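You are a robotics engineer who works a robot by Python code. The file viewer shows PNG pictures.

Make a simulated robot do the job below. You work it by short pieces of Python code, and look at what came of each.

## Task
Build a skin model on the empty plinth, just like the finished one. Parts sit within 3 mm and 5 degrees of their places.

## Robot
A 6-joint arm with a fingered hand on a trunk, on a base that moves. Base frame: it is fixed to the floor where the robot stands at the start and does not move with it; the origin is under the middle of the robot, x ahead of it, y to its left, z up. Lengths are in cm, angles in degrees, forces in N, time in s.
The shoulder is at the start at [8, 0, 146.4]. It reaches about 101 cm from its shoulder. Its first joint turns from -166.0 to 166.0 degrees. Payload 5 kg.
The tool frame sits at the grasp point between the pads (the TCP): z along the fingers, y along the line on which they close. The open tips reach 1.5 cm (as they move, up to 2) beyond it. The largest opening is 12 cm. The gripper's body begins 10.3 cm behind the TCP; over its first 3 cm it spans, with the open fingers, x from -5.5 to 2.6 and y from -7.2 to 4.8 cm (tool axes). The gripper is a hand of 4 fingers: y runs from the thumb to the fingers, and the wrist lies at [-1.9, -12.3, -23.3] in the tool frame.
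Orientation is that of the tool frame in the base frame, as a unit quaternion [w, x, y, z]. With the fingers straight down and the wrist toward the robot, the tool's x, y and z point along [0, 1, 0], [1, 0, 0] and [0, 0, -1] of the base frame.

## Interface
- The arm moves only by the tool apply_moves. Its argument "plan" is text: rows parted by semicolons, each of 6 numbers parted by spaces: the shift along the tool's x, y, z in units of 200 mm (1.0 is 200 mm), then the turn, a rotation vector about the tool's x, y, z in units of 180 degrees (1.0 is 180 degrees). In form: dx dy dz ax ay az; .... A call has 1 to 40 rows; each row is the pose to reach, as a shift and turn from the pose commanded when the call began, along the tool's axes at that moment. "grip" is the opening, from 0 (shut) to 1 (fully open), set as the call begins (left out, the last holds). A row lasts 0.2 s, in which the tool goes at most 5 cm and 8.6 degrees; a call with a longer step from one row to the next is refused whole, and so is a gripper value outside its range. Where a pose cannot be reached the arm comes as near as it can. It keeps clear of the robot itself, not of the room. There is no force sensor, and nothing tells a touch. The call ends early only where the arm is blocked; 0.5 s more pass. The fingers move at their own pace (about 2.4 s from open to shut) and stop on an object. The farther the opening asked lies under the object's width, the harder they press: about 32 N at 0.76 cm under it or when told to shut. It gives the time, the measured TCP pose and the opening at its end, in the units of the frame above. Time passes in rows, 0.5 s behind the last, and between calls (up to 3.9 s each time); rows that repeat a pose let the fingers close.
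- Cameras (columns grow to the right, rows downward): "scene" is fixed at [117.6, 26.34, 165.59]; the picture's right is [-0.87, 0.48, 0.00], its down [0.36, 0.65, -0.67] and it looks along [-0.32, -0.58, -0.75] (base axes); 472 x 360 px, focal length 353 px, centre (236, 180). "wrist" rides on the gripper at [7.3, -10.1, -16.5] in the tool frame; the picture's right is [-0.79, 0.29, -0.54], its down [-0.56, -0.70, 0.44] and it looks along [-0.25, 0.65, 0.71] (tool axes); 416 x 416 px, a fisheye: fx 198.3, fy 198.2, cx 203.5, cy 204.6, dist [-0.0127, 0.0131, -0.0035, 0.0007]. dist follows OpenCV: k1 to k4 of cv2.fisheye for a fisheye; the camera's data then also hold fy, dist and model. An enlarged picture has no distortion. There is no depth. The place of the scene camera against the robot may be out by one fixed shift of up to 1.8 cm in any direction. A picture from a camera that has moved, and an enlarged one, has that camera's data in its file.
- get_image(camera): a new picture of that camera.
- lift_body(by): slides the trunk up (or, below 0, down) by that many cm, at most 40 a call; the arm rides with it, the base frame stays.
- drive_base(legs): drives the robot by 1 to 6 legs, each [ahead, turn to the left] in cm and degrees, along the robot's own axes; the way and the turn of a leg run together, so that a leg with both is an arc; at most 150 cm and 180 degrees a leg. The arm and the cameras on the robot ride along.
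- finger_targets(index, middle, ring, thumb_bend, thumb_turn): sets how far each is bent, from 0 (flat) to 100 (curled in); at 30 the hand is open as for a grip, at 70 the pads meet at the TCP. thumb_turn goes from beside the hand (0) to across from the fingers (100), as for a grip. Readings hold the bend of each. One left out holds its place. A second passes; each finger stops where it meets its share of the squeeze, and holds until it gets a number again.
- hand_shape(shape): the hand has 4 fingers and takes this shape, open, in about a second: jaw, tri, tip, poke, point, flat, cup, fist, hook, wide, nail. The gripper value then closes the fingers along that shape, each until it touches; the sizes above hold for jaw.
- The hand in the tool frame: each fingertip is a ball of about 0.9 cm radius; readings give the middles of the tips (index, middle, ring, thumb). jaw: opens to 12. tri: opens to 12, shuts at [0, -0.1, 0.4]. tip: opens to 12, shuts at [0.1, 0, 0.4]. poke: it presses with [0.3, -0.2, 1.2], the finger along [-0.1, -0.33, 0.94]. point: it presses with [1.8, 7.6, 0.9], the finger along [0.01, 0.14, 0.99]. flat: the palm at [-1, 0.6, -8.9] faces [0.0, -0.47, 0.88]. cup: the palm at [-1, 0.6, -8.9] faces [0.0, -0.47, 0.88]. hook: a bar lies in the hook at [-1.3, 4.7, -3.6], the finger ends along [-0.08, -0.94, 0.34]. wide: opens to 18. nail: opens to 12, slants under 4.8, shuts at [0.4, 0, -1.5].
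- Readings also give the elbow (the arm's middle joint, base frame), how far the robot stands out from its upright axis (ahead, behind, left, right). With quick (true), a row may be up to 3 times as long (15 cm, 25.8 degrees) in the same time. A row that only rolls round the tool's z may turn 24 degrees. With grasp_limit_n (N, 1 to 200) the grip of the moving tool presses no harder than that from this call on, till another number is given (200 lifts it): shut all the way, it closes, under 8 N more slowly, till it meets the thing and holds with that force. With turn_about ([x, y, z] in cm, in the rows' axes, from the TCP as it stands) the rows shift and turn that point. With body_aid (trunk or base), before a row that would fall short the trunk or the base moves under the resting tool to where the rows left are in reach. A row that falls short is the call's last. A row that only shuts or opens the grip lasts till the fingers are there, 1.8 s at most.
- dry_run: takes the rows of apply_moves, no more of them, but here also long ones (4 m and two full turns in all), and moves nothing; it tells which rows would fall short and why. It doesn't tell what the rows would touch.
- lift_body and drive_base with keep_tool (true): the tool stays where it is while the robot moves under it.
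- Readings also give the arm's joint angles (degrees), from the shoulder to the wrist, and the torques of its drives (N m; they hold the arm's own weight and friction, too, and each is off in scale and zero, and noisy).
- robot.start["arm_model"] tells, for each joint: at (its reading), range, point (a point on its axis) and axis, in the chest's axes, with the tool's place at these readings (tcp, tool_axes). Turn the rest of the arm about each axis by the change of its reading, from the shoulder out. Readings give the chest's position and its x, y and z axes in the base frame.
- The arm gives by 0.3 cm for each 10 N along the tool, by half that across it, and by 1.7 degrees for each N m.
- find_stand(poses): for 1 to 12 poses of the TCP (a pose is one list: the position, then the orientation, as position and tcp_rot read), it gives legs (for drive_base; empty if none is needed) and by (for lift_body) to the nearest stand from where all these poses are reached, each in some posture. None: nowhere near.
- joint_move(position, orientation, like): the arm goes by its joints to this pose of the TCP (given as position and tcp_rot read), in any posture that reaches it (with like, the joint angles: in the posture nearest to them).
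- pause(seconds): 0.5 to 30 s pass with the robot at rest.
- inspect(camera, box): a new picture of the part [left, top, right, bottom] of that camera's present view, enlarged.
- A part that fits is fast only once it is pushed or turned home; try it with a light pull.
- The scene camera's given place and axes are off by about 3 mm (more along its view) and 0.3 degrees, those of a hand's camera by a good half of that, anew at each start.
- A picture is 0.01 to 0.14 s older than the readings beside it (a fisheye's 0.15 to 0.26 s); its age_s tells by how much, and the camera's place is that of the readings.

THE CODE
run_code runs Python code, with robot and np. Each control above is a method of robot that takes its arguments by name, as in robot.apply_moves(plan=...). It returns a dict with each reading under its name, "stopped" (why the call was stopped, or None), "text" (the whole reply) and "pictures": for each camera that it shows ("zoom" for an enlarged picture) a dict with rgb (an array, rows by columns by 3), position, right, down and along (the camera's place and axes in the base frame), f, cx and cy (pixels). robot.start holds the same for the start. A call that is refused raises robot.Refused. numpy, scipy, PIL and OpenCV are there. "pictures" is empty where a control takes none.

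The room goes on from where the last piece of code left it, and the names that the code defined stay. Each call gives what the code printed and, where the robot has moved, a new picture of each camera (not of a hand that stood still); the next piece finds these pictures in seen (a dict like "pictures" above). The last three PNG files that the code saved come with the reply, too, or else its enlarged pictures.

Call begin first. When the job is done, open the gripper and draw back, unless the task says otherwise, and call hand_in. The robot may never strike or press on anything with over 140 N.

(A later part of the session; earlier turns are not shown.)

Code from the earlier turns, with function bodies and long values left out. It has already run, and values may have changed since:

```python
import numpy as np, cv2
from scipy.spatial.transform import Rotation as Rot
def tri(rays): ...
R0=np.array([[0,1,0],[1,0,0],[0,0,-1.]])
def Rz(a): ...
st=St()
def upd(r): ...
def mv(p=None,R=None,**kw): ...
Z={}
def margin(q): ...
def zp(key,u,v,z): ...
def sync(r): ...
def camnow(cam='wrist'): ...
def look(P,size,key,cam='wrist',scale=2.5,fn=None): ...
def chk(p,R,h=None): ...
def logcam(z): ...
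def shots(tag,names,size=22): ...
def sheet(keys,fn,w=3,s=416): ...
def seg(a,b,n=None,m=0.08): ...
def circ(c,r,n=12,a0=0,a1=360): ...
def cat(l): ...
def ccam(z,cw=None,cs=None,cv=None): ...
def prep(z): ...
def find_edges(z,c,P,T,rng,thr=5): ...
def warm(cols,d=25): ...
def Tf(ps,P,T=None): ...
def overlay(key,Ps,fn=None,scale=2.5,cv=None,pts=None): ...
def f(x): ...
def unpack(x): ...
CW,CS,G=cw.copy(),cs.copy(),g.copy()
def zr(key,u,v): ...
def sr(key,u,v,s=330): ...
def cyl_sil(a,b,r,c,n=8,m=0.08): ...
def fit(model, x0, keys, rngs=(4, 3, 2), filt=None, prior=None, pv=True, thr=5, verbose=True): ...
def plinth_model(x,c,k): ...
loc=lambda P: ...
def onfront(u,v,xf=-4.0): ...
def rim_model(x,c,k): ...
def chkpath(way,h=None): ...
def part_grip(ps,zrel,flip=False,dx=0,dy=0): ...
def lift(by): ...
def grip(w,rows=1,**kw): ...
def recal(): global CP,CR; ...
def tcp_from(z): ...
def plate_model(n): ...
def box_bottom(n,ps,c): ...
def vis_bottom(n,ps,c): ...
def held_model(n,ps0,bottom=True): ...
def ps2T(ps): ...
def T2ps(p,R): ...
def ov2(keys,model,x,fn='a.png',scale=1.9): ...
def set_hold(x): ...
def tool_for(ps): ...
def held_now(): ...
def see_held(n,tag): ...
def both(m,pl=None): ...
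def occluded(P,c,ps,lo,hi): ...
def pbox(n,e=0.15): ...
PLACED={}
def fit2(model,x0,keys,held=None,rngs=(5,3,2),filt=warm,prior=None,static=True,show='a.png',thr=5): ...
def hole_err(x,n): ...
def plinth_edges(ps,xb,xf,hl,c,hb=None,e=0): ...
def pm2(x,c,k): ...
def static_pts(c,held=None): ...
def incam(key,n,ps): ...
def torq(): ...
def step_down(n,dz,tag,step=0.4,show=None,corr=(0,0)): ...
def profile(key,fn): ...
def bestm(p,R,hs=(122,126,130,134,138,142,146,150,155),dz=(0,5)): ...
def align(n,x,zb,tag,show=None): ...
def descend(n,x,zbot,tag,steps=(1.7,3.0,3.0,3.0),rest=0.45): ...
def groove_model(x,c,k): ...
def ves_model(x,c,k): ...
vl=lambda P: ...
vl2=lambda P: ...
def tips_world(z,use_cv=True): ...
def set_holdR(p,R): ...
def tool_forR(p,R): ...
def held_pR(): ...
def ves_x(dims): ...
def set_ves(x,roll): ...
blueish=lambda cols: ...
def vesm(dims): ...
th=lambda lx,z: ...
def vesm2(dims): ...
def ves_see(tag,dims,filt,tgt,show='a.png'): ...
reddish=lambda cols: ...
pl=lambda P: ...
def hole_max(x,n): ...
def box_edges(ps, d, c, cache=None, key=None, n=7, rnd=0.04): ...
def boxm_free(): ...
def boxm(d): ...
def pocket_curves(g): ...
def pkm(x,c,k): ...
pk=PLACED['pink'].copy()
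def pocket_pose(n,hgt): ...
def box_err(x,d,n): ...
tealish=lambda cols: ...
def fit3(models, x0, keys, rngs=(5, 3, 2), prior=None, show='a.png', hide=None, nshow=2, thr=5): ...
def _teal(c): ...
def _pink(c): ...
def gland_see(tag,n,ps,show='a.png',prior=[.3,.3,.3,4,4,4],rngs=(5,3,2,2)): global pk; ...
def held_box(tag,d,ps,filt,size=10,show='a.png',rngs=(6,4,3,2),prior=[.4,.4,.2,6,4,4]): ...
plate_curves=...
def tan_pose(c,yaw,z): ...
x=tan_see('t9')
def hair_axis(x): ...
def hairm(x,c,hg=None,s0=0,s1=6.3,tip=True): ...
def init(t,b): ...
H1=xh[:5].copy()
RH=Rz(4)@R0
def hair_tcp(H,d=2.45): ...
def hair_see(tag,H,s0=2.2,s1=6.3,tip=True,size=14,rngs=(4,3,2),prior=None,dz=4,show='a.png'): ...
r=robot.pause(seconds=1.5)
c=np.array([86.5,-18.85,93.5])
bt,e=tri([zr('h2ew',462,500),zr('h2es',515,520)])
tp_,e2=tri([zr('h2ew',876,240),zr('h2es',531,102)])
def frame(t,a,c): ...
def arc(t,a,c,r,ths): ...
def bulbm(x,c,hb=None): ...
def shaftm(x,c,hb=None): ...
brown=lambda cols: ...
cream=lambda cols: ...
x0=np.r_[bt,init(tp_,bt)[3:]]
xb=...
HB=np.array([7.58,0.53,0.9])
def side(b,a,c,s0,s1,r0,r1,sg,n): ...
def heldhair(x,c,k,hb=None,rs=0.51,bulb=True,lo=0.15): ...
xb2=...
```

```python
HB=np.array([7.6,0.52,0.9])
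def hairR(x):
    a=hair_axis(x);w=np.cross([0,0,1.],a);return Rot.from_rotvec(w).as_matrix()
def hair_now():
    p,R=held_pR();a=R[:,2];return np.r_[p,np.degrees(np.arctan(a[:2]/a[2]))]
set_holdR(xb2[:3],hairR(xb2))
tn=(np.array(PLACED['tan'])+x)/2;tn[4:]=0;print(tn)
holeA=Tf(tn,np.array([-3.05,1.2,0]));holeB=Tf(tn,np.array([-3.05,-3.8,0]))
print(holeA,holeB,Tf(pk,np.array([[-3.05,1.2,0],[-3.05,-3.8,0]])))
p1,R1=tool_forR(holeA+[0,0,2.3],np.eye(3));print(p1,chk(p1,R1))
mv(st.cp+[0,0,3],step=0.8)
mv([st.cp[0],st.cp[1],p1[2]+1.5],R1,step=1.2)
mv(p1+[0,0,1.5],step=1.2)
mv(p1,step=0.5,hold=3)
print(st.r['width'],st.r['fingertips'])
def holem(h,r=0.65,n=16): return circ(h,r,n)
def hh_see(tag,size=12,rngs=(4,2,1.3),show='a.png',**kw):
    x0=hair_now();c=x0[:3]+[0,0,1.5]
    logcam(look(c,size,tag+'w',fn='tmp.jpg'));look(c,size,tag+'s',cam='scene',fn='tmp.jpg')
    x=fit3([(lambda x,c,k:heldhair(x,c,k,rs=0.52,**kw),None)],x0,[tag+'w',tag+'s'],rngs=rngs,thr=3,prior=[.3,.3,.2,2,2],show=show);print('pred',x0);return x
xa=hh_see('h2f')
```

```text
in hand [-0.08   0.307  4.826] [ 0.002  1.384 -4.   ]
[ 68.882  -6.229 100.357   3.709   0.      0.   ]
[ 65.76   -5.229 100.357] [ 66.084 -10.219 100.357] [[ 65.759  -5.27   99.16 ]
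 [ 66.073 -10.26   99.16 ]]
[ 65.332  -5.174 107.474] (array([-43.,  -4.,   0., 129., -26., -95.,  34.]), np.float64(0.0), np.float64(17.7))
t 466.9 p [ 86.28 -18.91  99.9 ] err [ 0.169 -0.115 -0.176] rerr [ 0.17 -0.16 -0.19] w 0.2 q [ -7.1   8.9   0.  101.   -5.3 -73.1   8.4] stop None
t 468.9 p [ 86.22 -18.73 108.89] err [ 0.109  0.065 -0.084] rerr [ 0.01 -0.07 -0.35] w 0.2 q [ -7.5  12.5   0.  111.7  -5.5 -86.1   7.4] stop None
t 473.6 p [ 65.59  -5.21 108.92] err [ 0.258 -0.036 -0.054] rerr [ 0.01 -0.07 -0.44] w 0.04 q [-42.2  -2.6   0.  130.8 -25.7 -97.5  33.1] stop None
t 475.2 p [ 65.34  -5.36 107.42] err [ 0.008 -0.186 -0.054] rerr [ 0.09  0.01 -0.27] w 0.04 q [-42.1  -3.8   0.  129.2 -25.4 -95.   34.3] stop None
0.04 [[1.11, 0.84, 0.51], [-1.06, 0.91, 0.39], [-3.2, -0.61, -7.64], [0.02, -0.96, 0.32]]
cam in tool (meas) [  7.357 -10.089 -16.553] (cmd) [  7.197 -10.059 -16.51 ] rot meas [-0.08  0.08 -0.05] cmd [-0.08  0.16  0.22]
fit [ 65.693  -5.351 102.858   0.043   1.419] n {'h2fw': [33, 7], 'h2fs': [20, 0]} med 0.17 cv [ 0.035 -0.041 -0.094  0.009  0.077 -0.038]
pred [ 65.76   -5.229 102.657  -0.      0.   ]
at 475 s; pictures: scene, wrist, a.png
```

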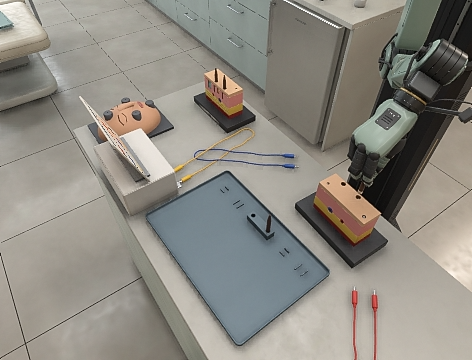

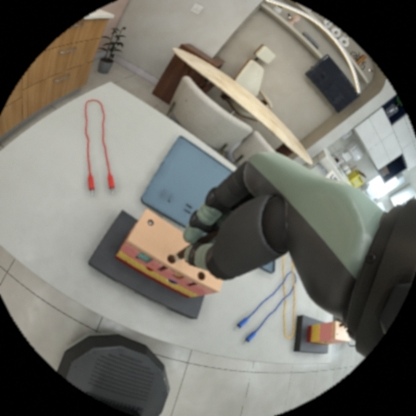

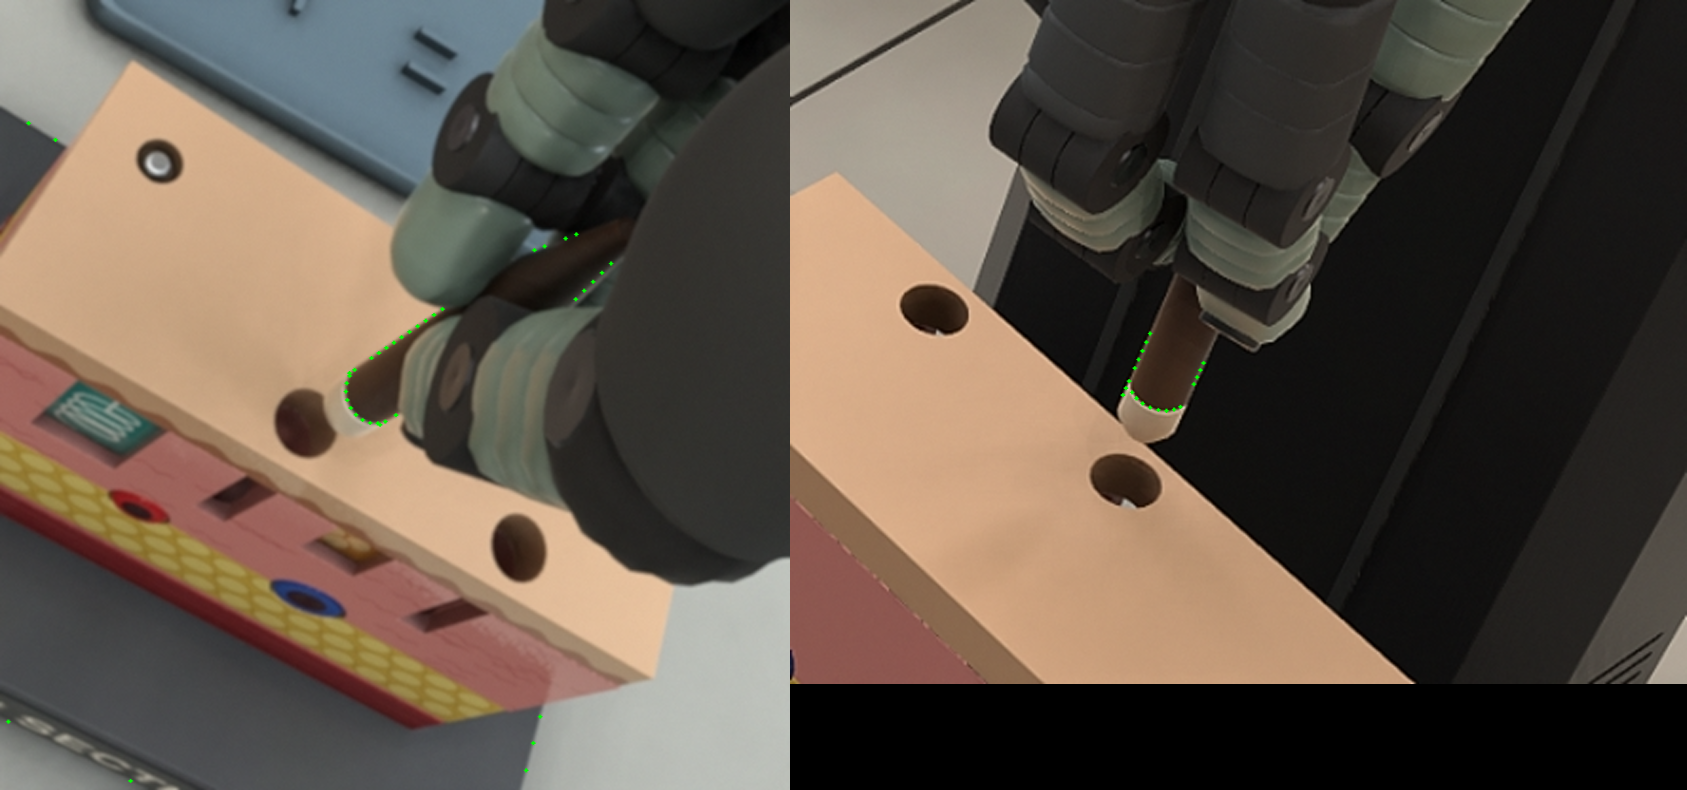

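```python
def heldhair2(x,c,k,rs=0.52,bulb=True,lo=0.2,sl=2.9,sr=2.0):
    Lb,rb,lb=HB
    a=hair_axis(x);b=np.array(x[:3]);L=[];rr=lambda s:0.18+(rs-0.18)*(Lb-s)/2.22
    if bulb: L+=[arc(b,a,c,rb,np.linspace(205,335,9))]
    if Z[k]['cam']=='wrist':
        L+=[side(b,a,c,max(lo,0.4),3.2,rs,rs,1,10),side(b,a,c,Lb-2.0,Lb-1.2,rr(Lb-2.0),rr(Lb-1.2),1,4),side(b,a,c,Lb-1.8,Lb-.6,rr(Lb-1.8),rr(Lb-.6),-1,5)]
        if lo<0.5:L.append(side(b,a,c,0.25,0.7,rs,rs,-1,3))
    else:
        L+=[side(b,a,c,lo,sl,rs,rs,1,12),side(b,a,c,lo,sr,rs,rs,-1,9)]
    return cat(L)
bright=lambda cols: np.maximum(cols[0][:,0]-cols[0][:,2],cols[1][:,0]-cols[1][:,2])>45
def hh_fit(tag,x0,hl,rngs=(3,2,1.3),show='a.png',**kw):
    xx=fit3([(lambda x,c,k:heldhair2(x,c,k,**kw),None),(lambda x,c,k:Tf(np.r_[x[5:9],0,0],*plate_curves('tan',G)),bright)],np.r_[x0,tn[:4]],[tag+'w',tag+'s'],rngs=rngs,thr=3,prior=[.3,.3,.2,2,2,.05,.05,.05,.2],show=show)
    h=Tf(np.r_[xx[5:9],0,0],np.array([-3.05,hl,0]));a=hair_axis(xx);b=xx[:3]-a*0.9
    print('bulb foot - hole',b-h,'tilt',xx[3:5]);return xx[:5]-np.r_[xx[5:8]-tn[:3],0,0]
xa2=hh_fit('h2f',xa,1.2)
```

```text
fit [ 65.681  -5.347 102.857   1.137   1.072  68.881  -6.212 100.37    3.715] n {'h2fw': [26, 62, 7], 'h2fs': [25, 44, 0]} med 0.16 cv [ 0.011 -0.04  -0.025 -0.04   0.099 -0.034]
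bulb foot - hole [-0.096 -0.152  1.587] tilt [1.137 1.072]
at 475 s; pictures: a.png
```

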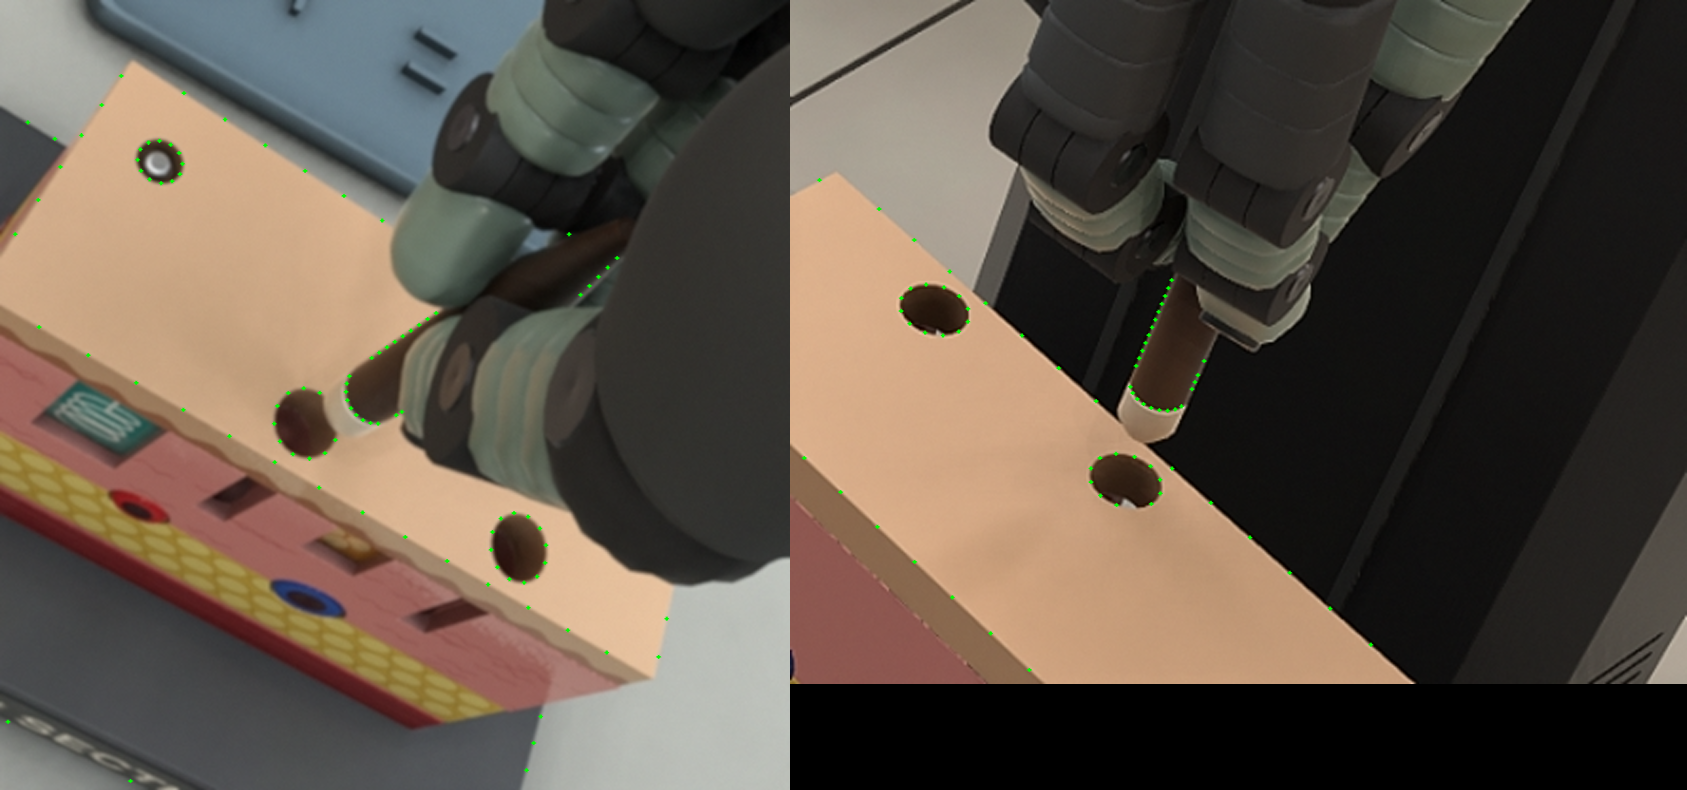

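```python
xa2[3:5]=[0.8,1.0]
set_holdR(xa2[:3],hairR(xa2))
p1,R1=tool_forR(holeA+[0,-0.015,1.4],np.eye(3))
mv(p1,R1,step=0.3,hold=3)
def hh(tag,hl,size=12,**kw):
    x0=hair_now();c=x0[:3]+[0,0,1.5];c[2]=max(c[2],102.5)
    logcam(look(c,size,tag+'w',fn='tmp.jpg'));look(c,size,tag+'s',cam='scene',fn='tmp.jpg');print('pred',x0)
    return hh_fit(tag,x0,hl,**kw)
xa=hh('h2g',1.2)
print(st.r['width'],st.r['fingertips'])
```

```text
in hand [-0.21   0.224  4.637] [-0.969  2.219 -3.988]
t 476.9 p [ 65.48  -5.07 106.35] err [ 0.134  0.065 -0.035] rerr [ 0.27 -0.45 -0.18] w 0.04 q [-42.3  -5.5   0.  128.1 -25.5 -90.9  36.3] stop None
cam in tool (meas) [  7.201 -10.168 -16.421] (cmd) [  7.223 -10.141 -16.326] rot meas [ 0.05 -0.11 -0.02] cmd [-0.42  0.12  0.15]
pred [ 65.76   -5.244 101.757   0.     -0.   ]
fit [ 65.873  -5.07  101.667  -0.015  -0.772  68.879  -6.209 100.374   3.753] n {'h2gw': [24, 58, 6], 'h2gs': [27, 43, 0]} med 0.17 cv [-0.047 -0.091  0.054  0.013  0.055  0.067]
bulb foot - hole [0.115 0.153 0.393] tilt [-0.015 -0.772]
0.04 [[1.11, 0.84, 0.51], [-1.06, 0.91, 0.39], [-3.31, -0.64, -7.54], [0.02, -0.95, 0.32]]
at 477 s; pictures: scene, wrist, a.png
```

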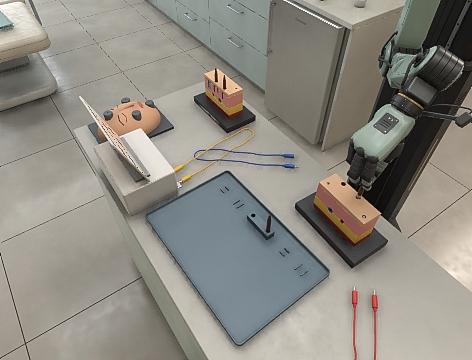

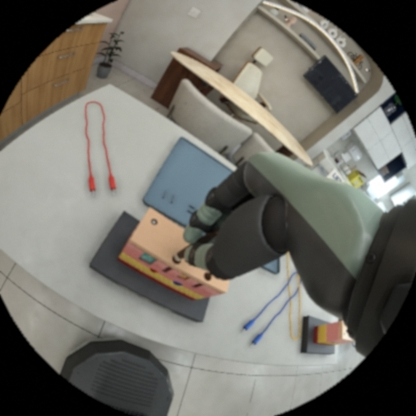

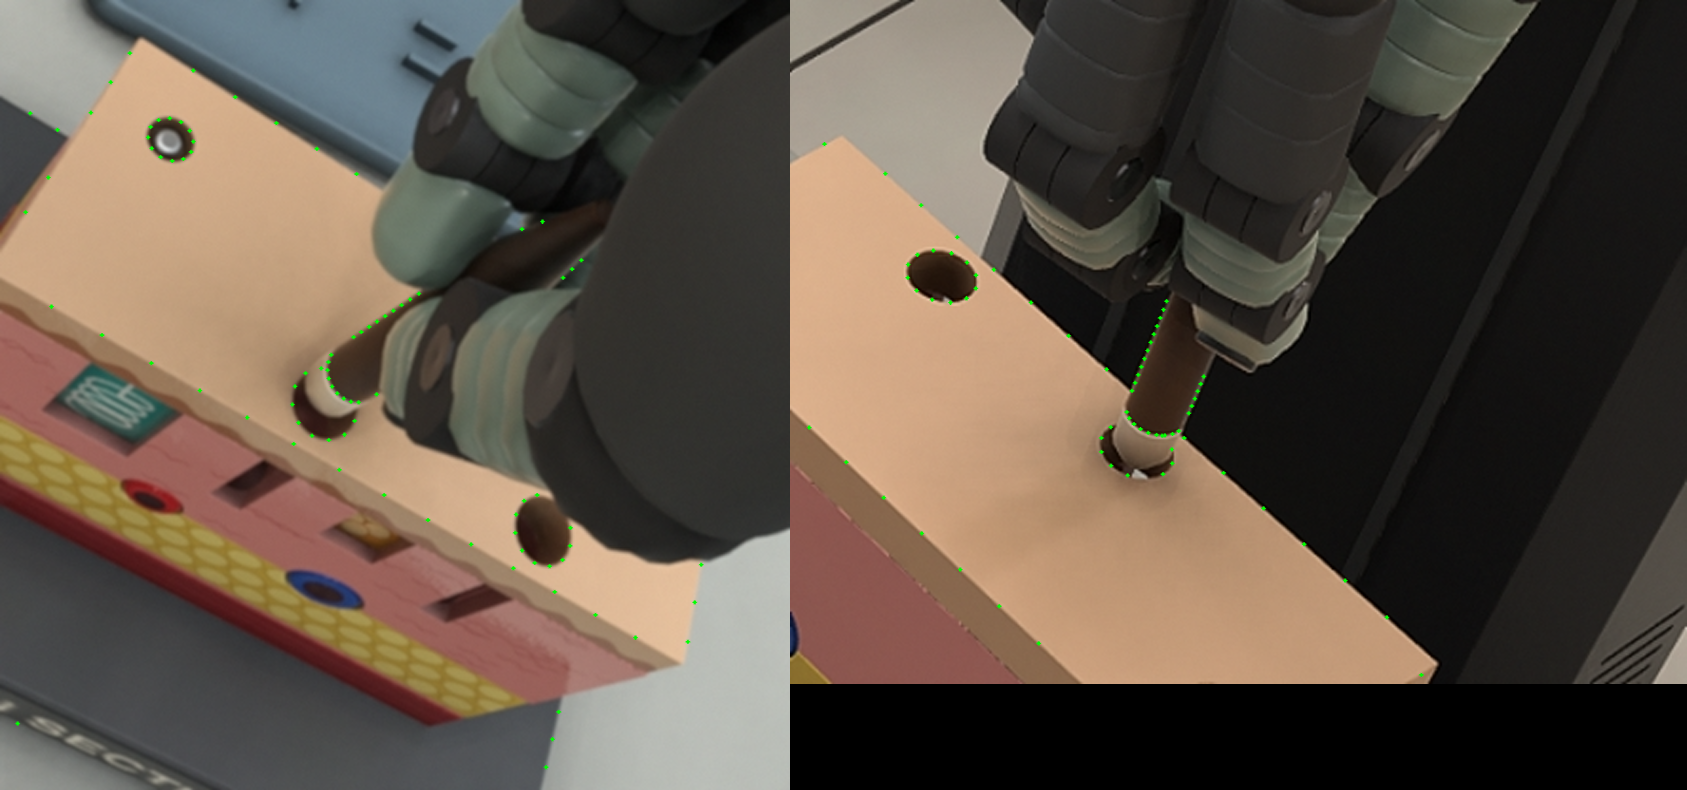

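```python
xa[3:5]=[0,-0.45]
set_holdR(xa[:3],hairR(xa))
p1,R1=tool_forR(holeA+[0.01,0.0,1.25],np.eye(3));print(p1-st.cp)
mv(p1,R1,step=0.3,hold=3)
xa=hh('h2h',1.2)
```

```text
in hand [-0.067  0.345  4.752] [-0.519  2.203 -3.996]
[-0.104 -0.101 -0.042]
t 477.8 p [ 65.41  -5.27 106.32] err [ 0.169 -0.034 -0.022] rerr [ 0.22 -0.14 -0.18] w 0.04 q [-42.3  -5.5   0.  128.2 -25.6 -91.5  36. ] stop None
cam in tool (meas) [  7.361 -10.164 -16.422] (cmd) [  7.291 -10.019 -16.392] rot meas [-0.02  0.08 -0.07] cmd [-0.18  0.28  0.12]
pred [ 65.77   -5.229 101.607  -0.      0.   ]
fit [ 65.797  -5.253 101.659  -0.174  -0.045  68.887  -6.204 100.382   3.758] n {'h2hw': [25, 55, 8], 'h2hs': [27, 43, 0]} med 0.16 cv [ 0.054 -0.017  0.056 -0.07   0.134 -0.007]
bulb foot - hole [ 0.034 -0.046  0.377] tilt [-0.174 -0.045]
at 478 s; pictures: scene, wrist, a.png
```

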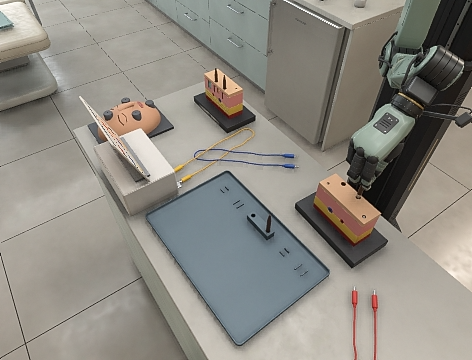

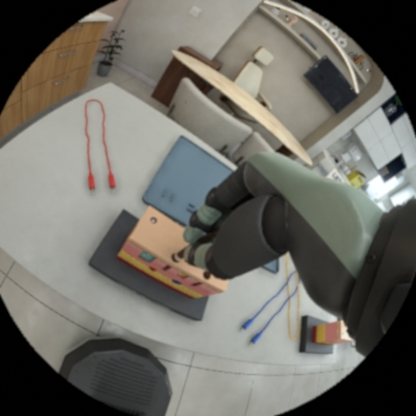

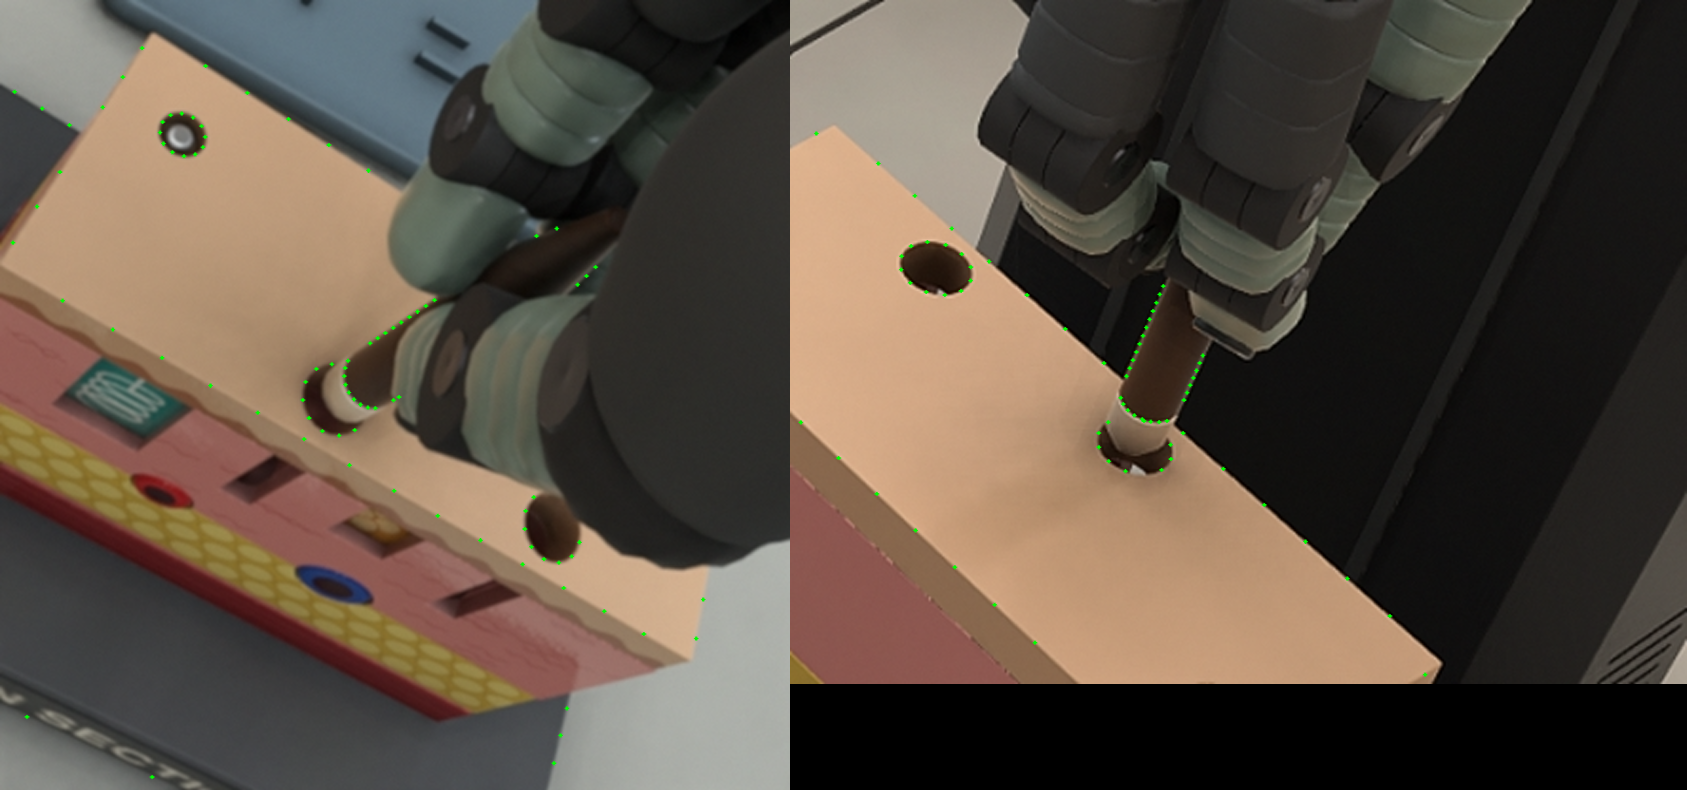

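```python
set_holdR(xa[:3],hairR(xa))
mv(st.cp+[-0.02,0.01,-1.0],step=0.2,hold=3)
xa=hh('h2i',1.2)
print(st.r['width'],st.r['fingertips'])
```

```text
in hand [-0.117  0.363  4.725] [-0.481  2.028 -3.996]
t 479.7 p [ 65.36  -5.16 105.27] err [ 0.139  0.066 -0.072] rerr [ 0.22 -0.14 -0.18] w 0.04 q [-42.3  -6.1   0.  126.9 -25.6 -89.8  36.8] stop None
cam in tool (meas) [  7.132 -10.061 -16.361] (cmd) [  7.164  -9.942 -16.28 ] rot meas [-0.01 -0.03  0.07] cmd [-0.16  0.17  0.26]
pred [ 65.771  -5.268 100.634  -0.174  -0.045]
fit [ 65.783  -5.256 100.618   0.192   0.735  68.875  -6.216 100.365   3.733] n {'h2iw': [26, 53, 7], 'h2is': [26, 52, 0]} med 0.16 cv [-0.046 -0.097 -0.08  -0.012  0.091 -0.006]
bulb foot - hole [ 0.026 -0.051 -0.646] tilt [0.192 0.735]
0.04 [[1.11, 0.84, 0.51], [-1.06, 0.91, 0.39], [-3.31, -0.64, -7.54], [0.11, -1.16, 0.34]]
at 480 s; pictures: scene, wrist, a.png
```

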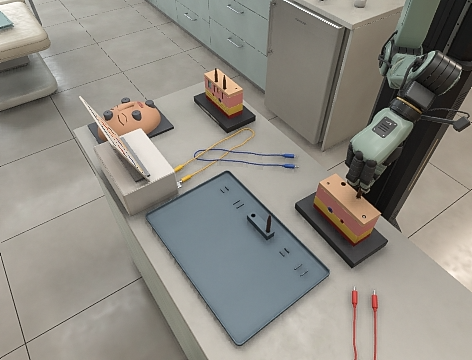

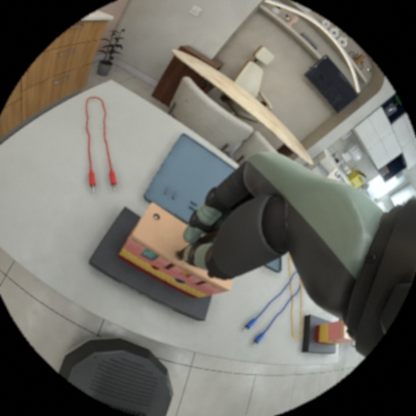

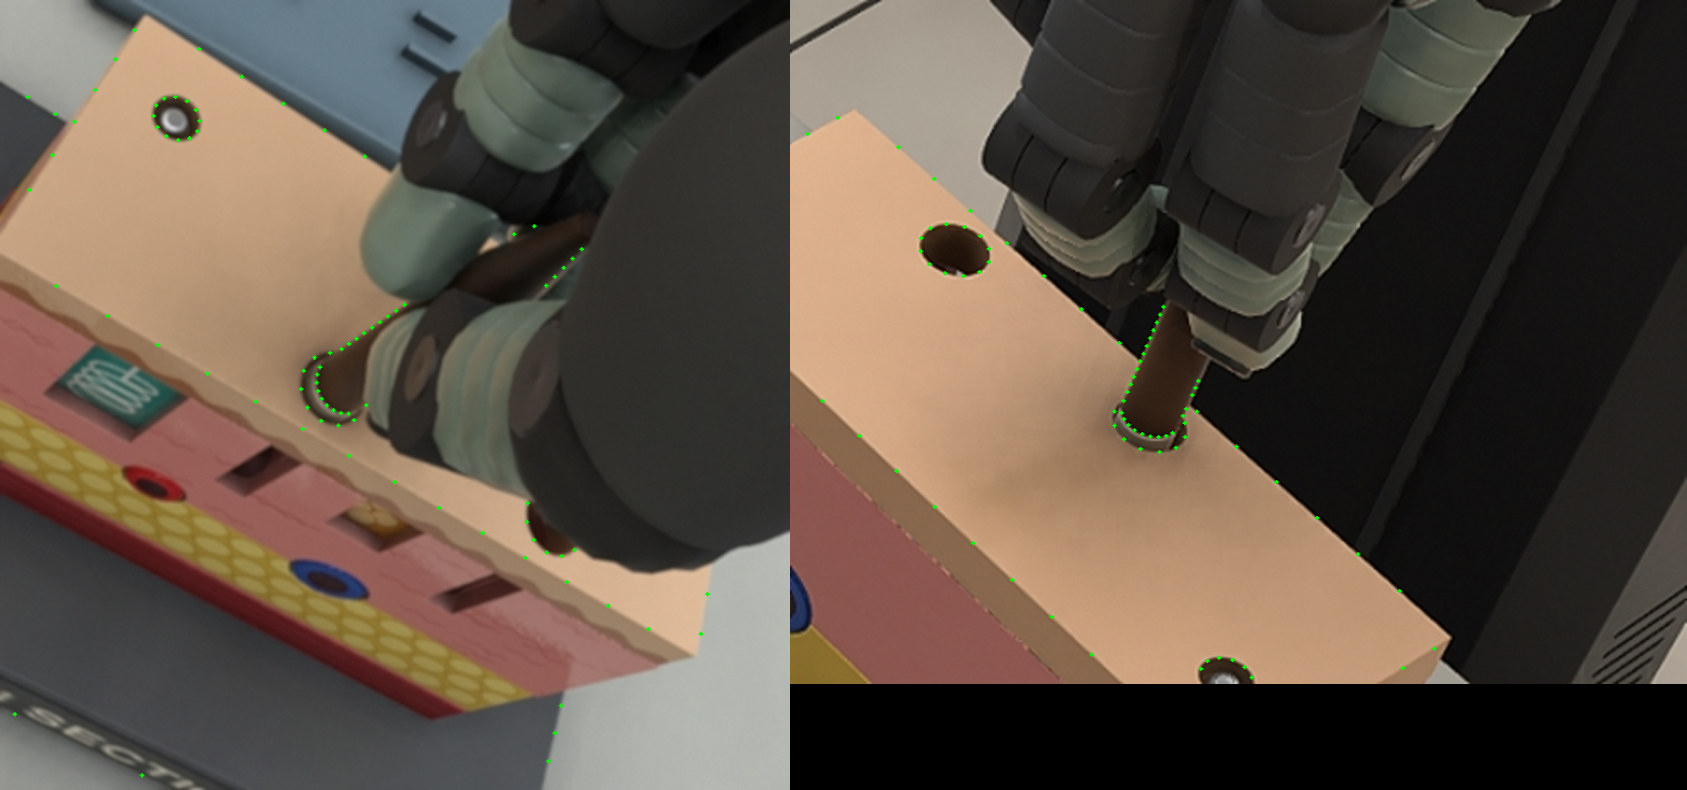

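```python
mv(st.cp+[-0.01,0.0,-1.5],step=0.25,hold=3)
print(st.r['width'],st.r['fingertips'],torq())
look(holeA+[0,0,0.5],11,'h2jw');look(holeA+[0,0,1.5],11,'h2js',cam='scene')
```

```text
t 481.8 p [ 65.49  -5.31 103.77] err [ 0.279 -0.084 -0.072] rerr [ 0.22 -0.14 -0.18] w 0.04 q [-42.3  -7.    0.  125.1 -25.6 -87.3  38. ] stop None
0.04 [[1.11, 0.84, 0.51], [-1.06, 0.91, 0.39], [-3.31, -0.64, -7.54], [0.11, -1.16, 0.34]] [ 0.81  7.45 -2.12 11.98 -0.61  1.6   0.44]
at 482 s; pictures: scene, wrist, h2jw.png, h2js.png
```

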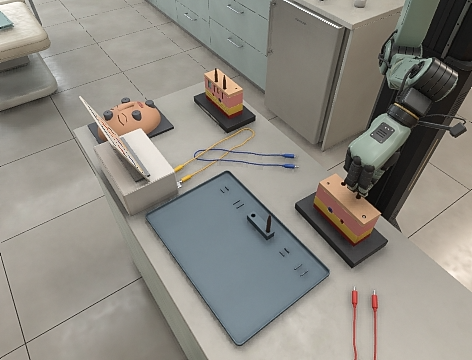

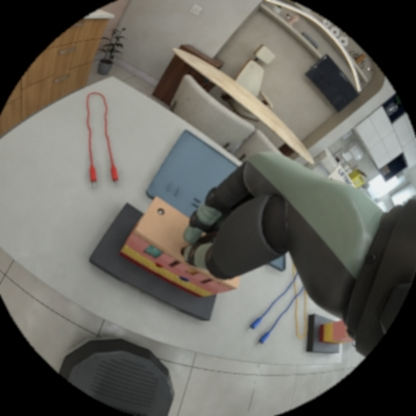

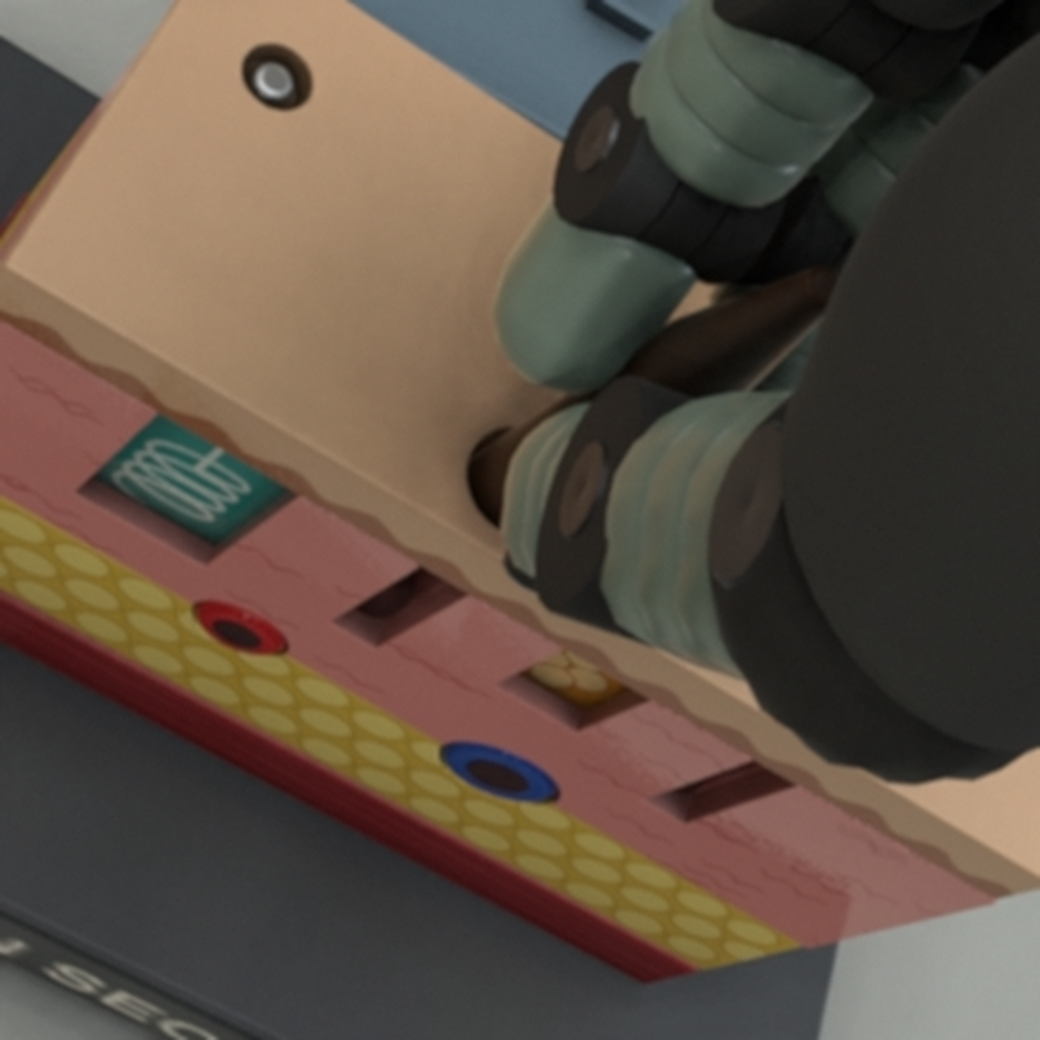

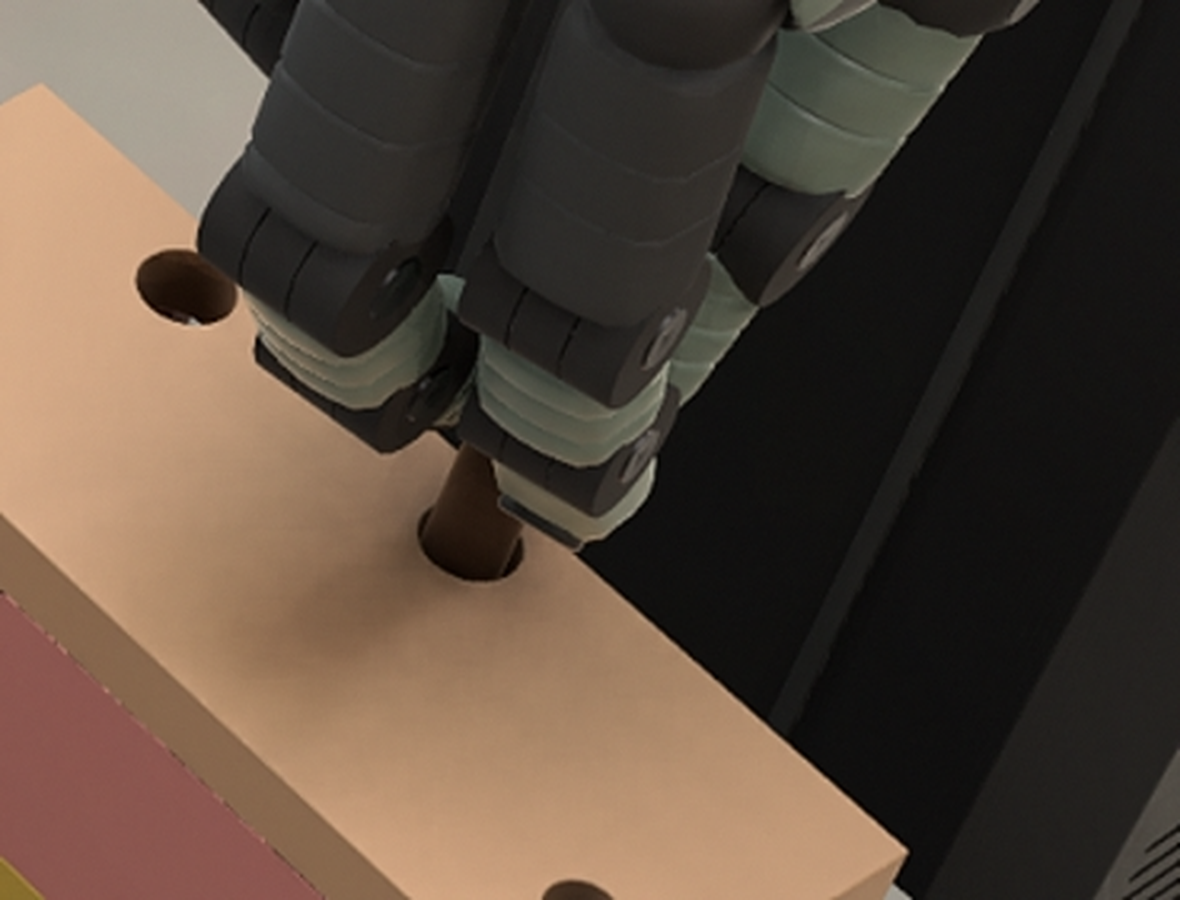

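```python
mv(st.cp+[0,0.0,-1.5],step=0.25,hold=3)
print(st.r['width'],st.r['fingertips'],torq())
look(holeA+[0,0,0.5],11,'h2kw')
grip(3.4,rows=3)
mv(st.cp+[0,0,6.0],step=1.0)
mv([70,-16,113],Rz(4)@R0,hold=2)
xa=hair_see('h2l',np.r_[holeA+[0,0,4.85],0,0],s1=4.5,size=14,dz=4,rngs=(8,4,2))
print(xa[:3]-holeA)
```

```text
t 483.7 p [ 65.33  -5.34 102.19] err [ 0.119 -0.114 -0.152] rerr [ 0.22 -0.14 -0.18] w 0.04 q [-42.4  -7.9   0.  123.3 -25.8 -84.9  39.3] stop None
0.04 [[1.11, 0.84, 0.51], [-1.06, 0.91, 0.39], [-3.31, -0.64, -7.54], [0.11, -1.16, 0.34]] [ 0.34  6.75 -2.11 10.88 -0.72  1.53  0.34]
w 3.4 tips [[1.07, 2.67, 0.49], [-1.16, 2.54, 0.55], [-3.28, -0.8, -6.49], [0.02, -2.77, 0.4]] bend [58.0, 58.0, 95.0, 59.0, 100.0]
t 486.8 p [ 65.44  -5.36 108.08] err [ 0.229 -0.134 -0.262] rerr [ 0.22 -0.14 -0.18] w 3.4 q [-42.3  -4.2   0.  130.5 -25.7 -94.7  34.5] stop None
t 488.4 p [ 70.02 -16.32 112.84] err [ 0.02 -0.32 -0.16] rerr [ 0.34 -0.47  0.05] w 3.4 q [ -19.2   -2.     0.   138.6  -12.2 -100.5   14.3] stop None
cam in tool (meas) [  7.486 -10.192 -16.349] (cmd) [  7.069 -10.342 -16.14 ] rot meas [-0.03 -0.1  -0.13] cmd [-0.53  0.21 -0.18]
fit [ 65.652  -5.3   105.189   1.109   0.95 ] n {'h2lw': [29, 33], 'h2ls': [39, 0]} med 0.27 cv [ 0.164 -0.028 -0.094 -0.085 -0.158  0.121]
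[-0.108 -0.071  4.832]
at 488 s; pictures: scene, wrist, h2kw.png, a.png
```

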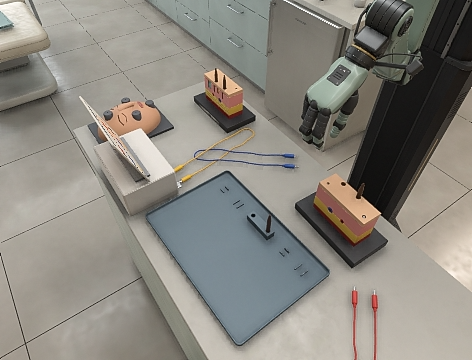

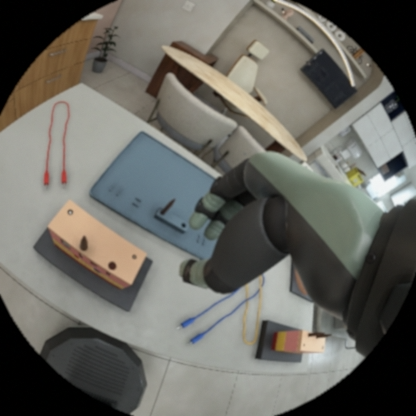

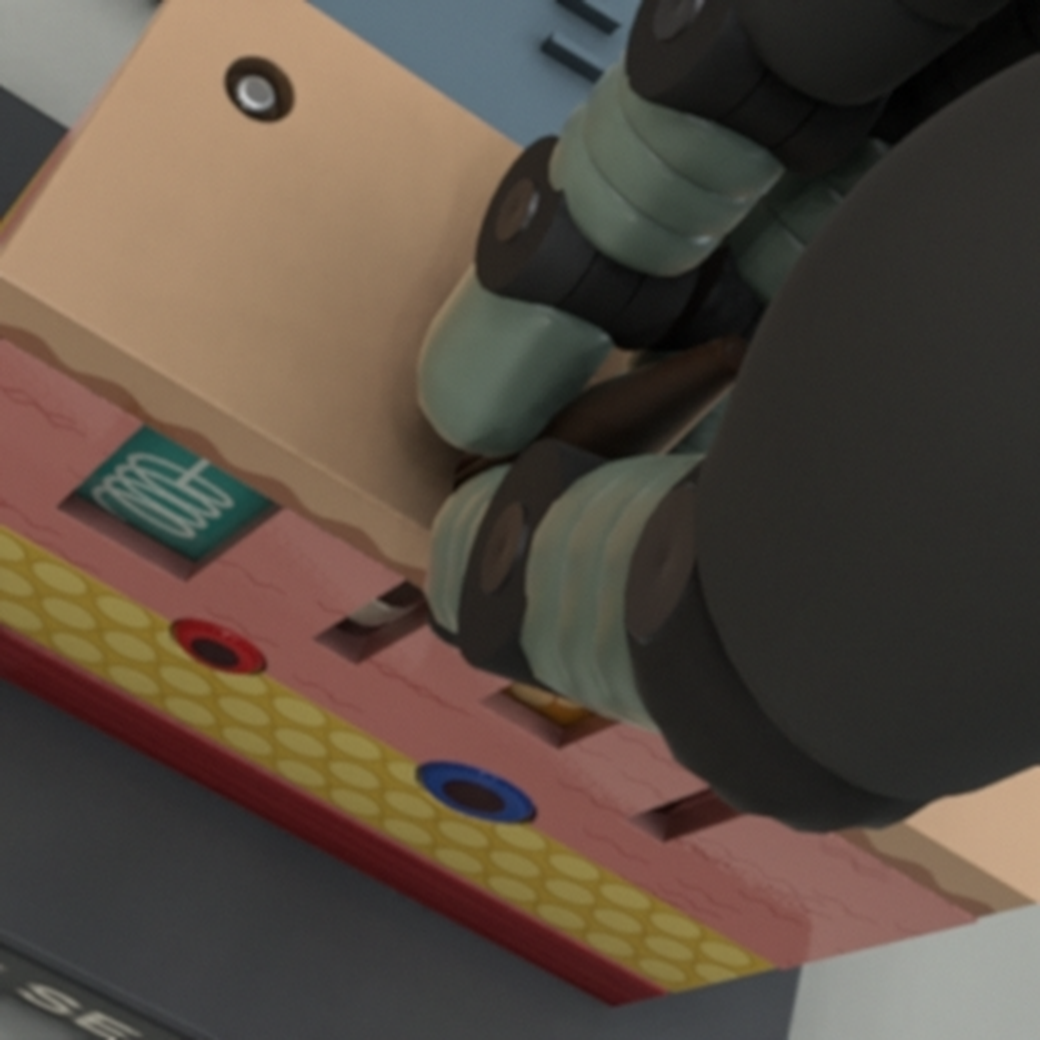

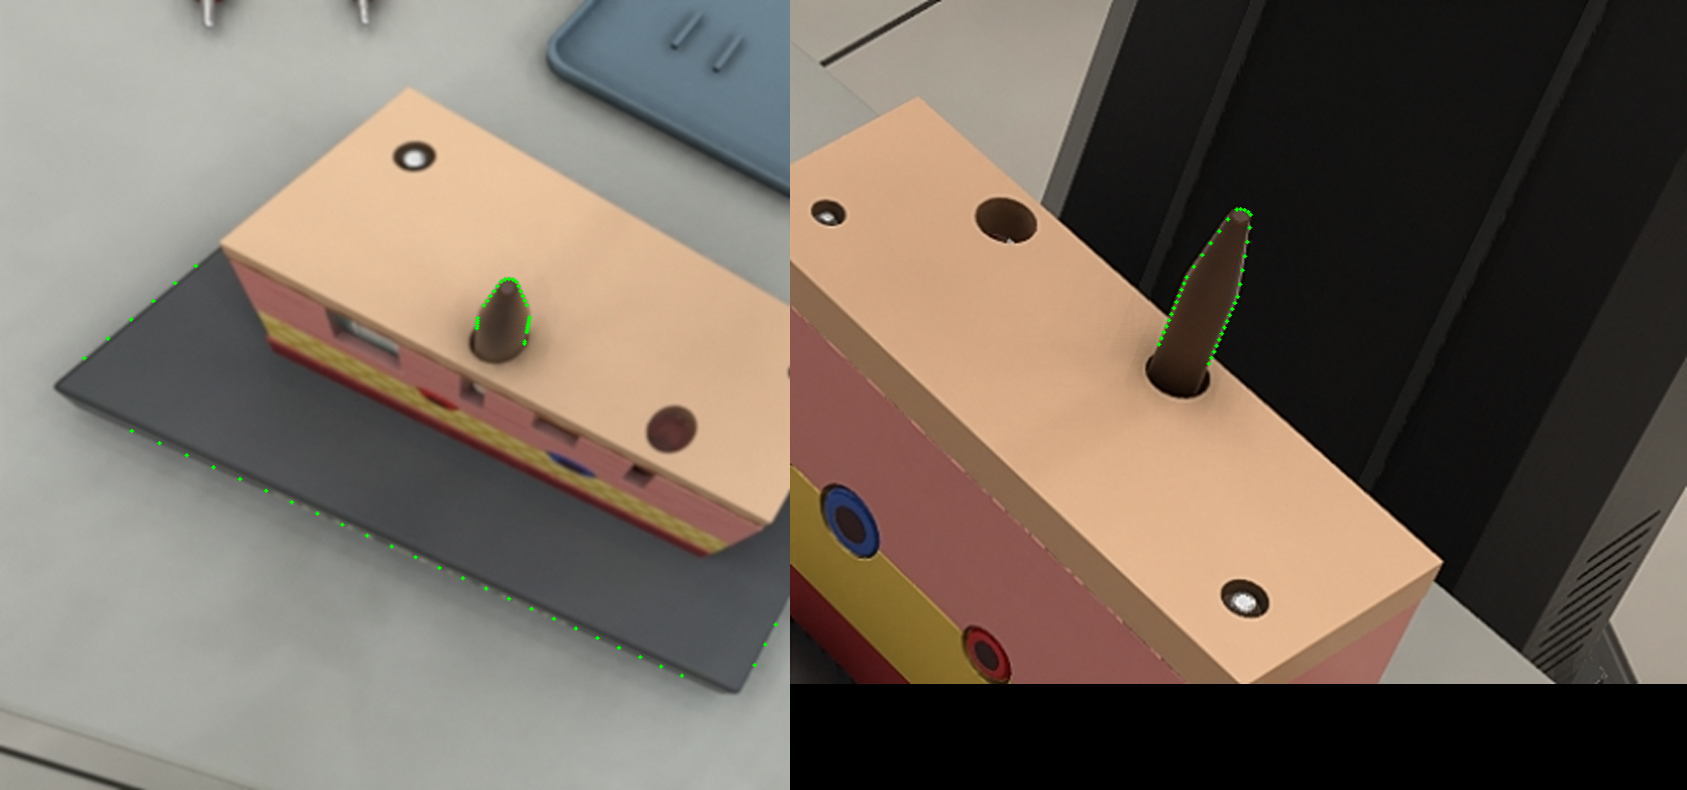

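```python
pg=hair_tcp(H1);print(pg,chk(pg,RH))
mv([pg[0],pg[1],111],RH)
mv(pg+[0,0,4.5],step=1.5,hold=3)
brown=lambda cols: np.maximum((cols[0][:,0]-cols[0][:,2])/(cols[0][:,0]+1),(cols[1][:,0]-cols[1][:,2])/(cols[1][:,0]+1))>0.05
xx=hair_see('h1a',H1,size=16,dz=2)
tw=tips_world(Z['h1aw']);print(tw,st.cp)
```

```text
[ 85.463 -12.912  94.588] (array([-15.,   9.,   0.,  92., -11., -66.,  18.]), np.float64(0.0), np.float64(45.0))
t 490.4 p [ 85.67 -13.04 111.  ] err [ 0.207 -0.128  0.   ] rerr [ 0.17 -0.16  0.21] w 3.4 q [-14.7  16.2   0.  110.8  -9.3 -90.8  12.6] stop None
t 492.7 p [ 85.77 -13.09  99.07] err [ 0.307 -0.178 -0.018] rerr [ 0.17 -0.16  0.21] w 3.4 q [-14.6  10.1   0.   97.9  -9.8 -72.   15.7] stop None
cam in tool (meas) [  7.38  -10.241 -16.27 ] (cmd) [  7.098 -10.022 -16.242] rot meas [-0.05 -0.08  0.09] cmd [-0.22  0.07 -0.12]
fit [ 85.658 -12.922  96.971   0.219  -0.041] n {'h1aw': [39, 0], 'h1as': [36, 0]} med 0.14 cv [-0.016  0.017 -0.065 -0.022 -0.014  0.   ]
(array([ 85.611, -13.039,  98.967]), array([[-0.072,  0.997,  0.003],
       [ 0.997,  0.072,  0.002],
       [ 0.001,  0.003, -1.   ]]), array([[ 88.199, -11.779,  98.488],
       [ 88.23 , -14.013,  98.424],
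       [ 85.028, -16.378, 105.45 ],
       [ 82.848, -13.217,  98.558]])) [ 85.463 -12.912  99.088]
at 493 s; pictures: scene, wrist, a.png
```

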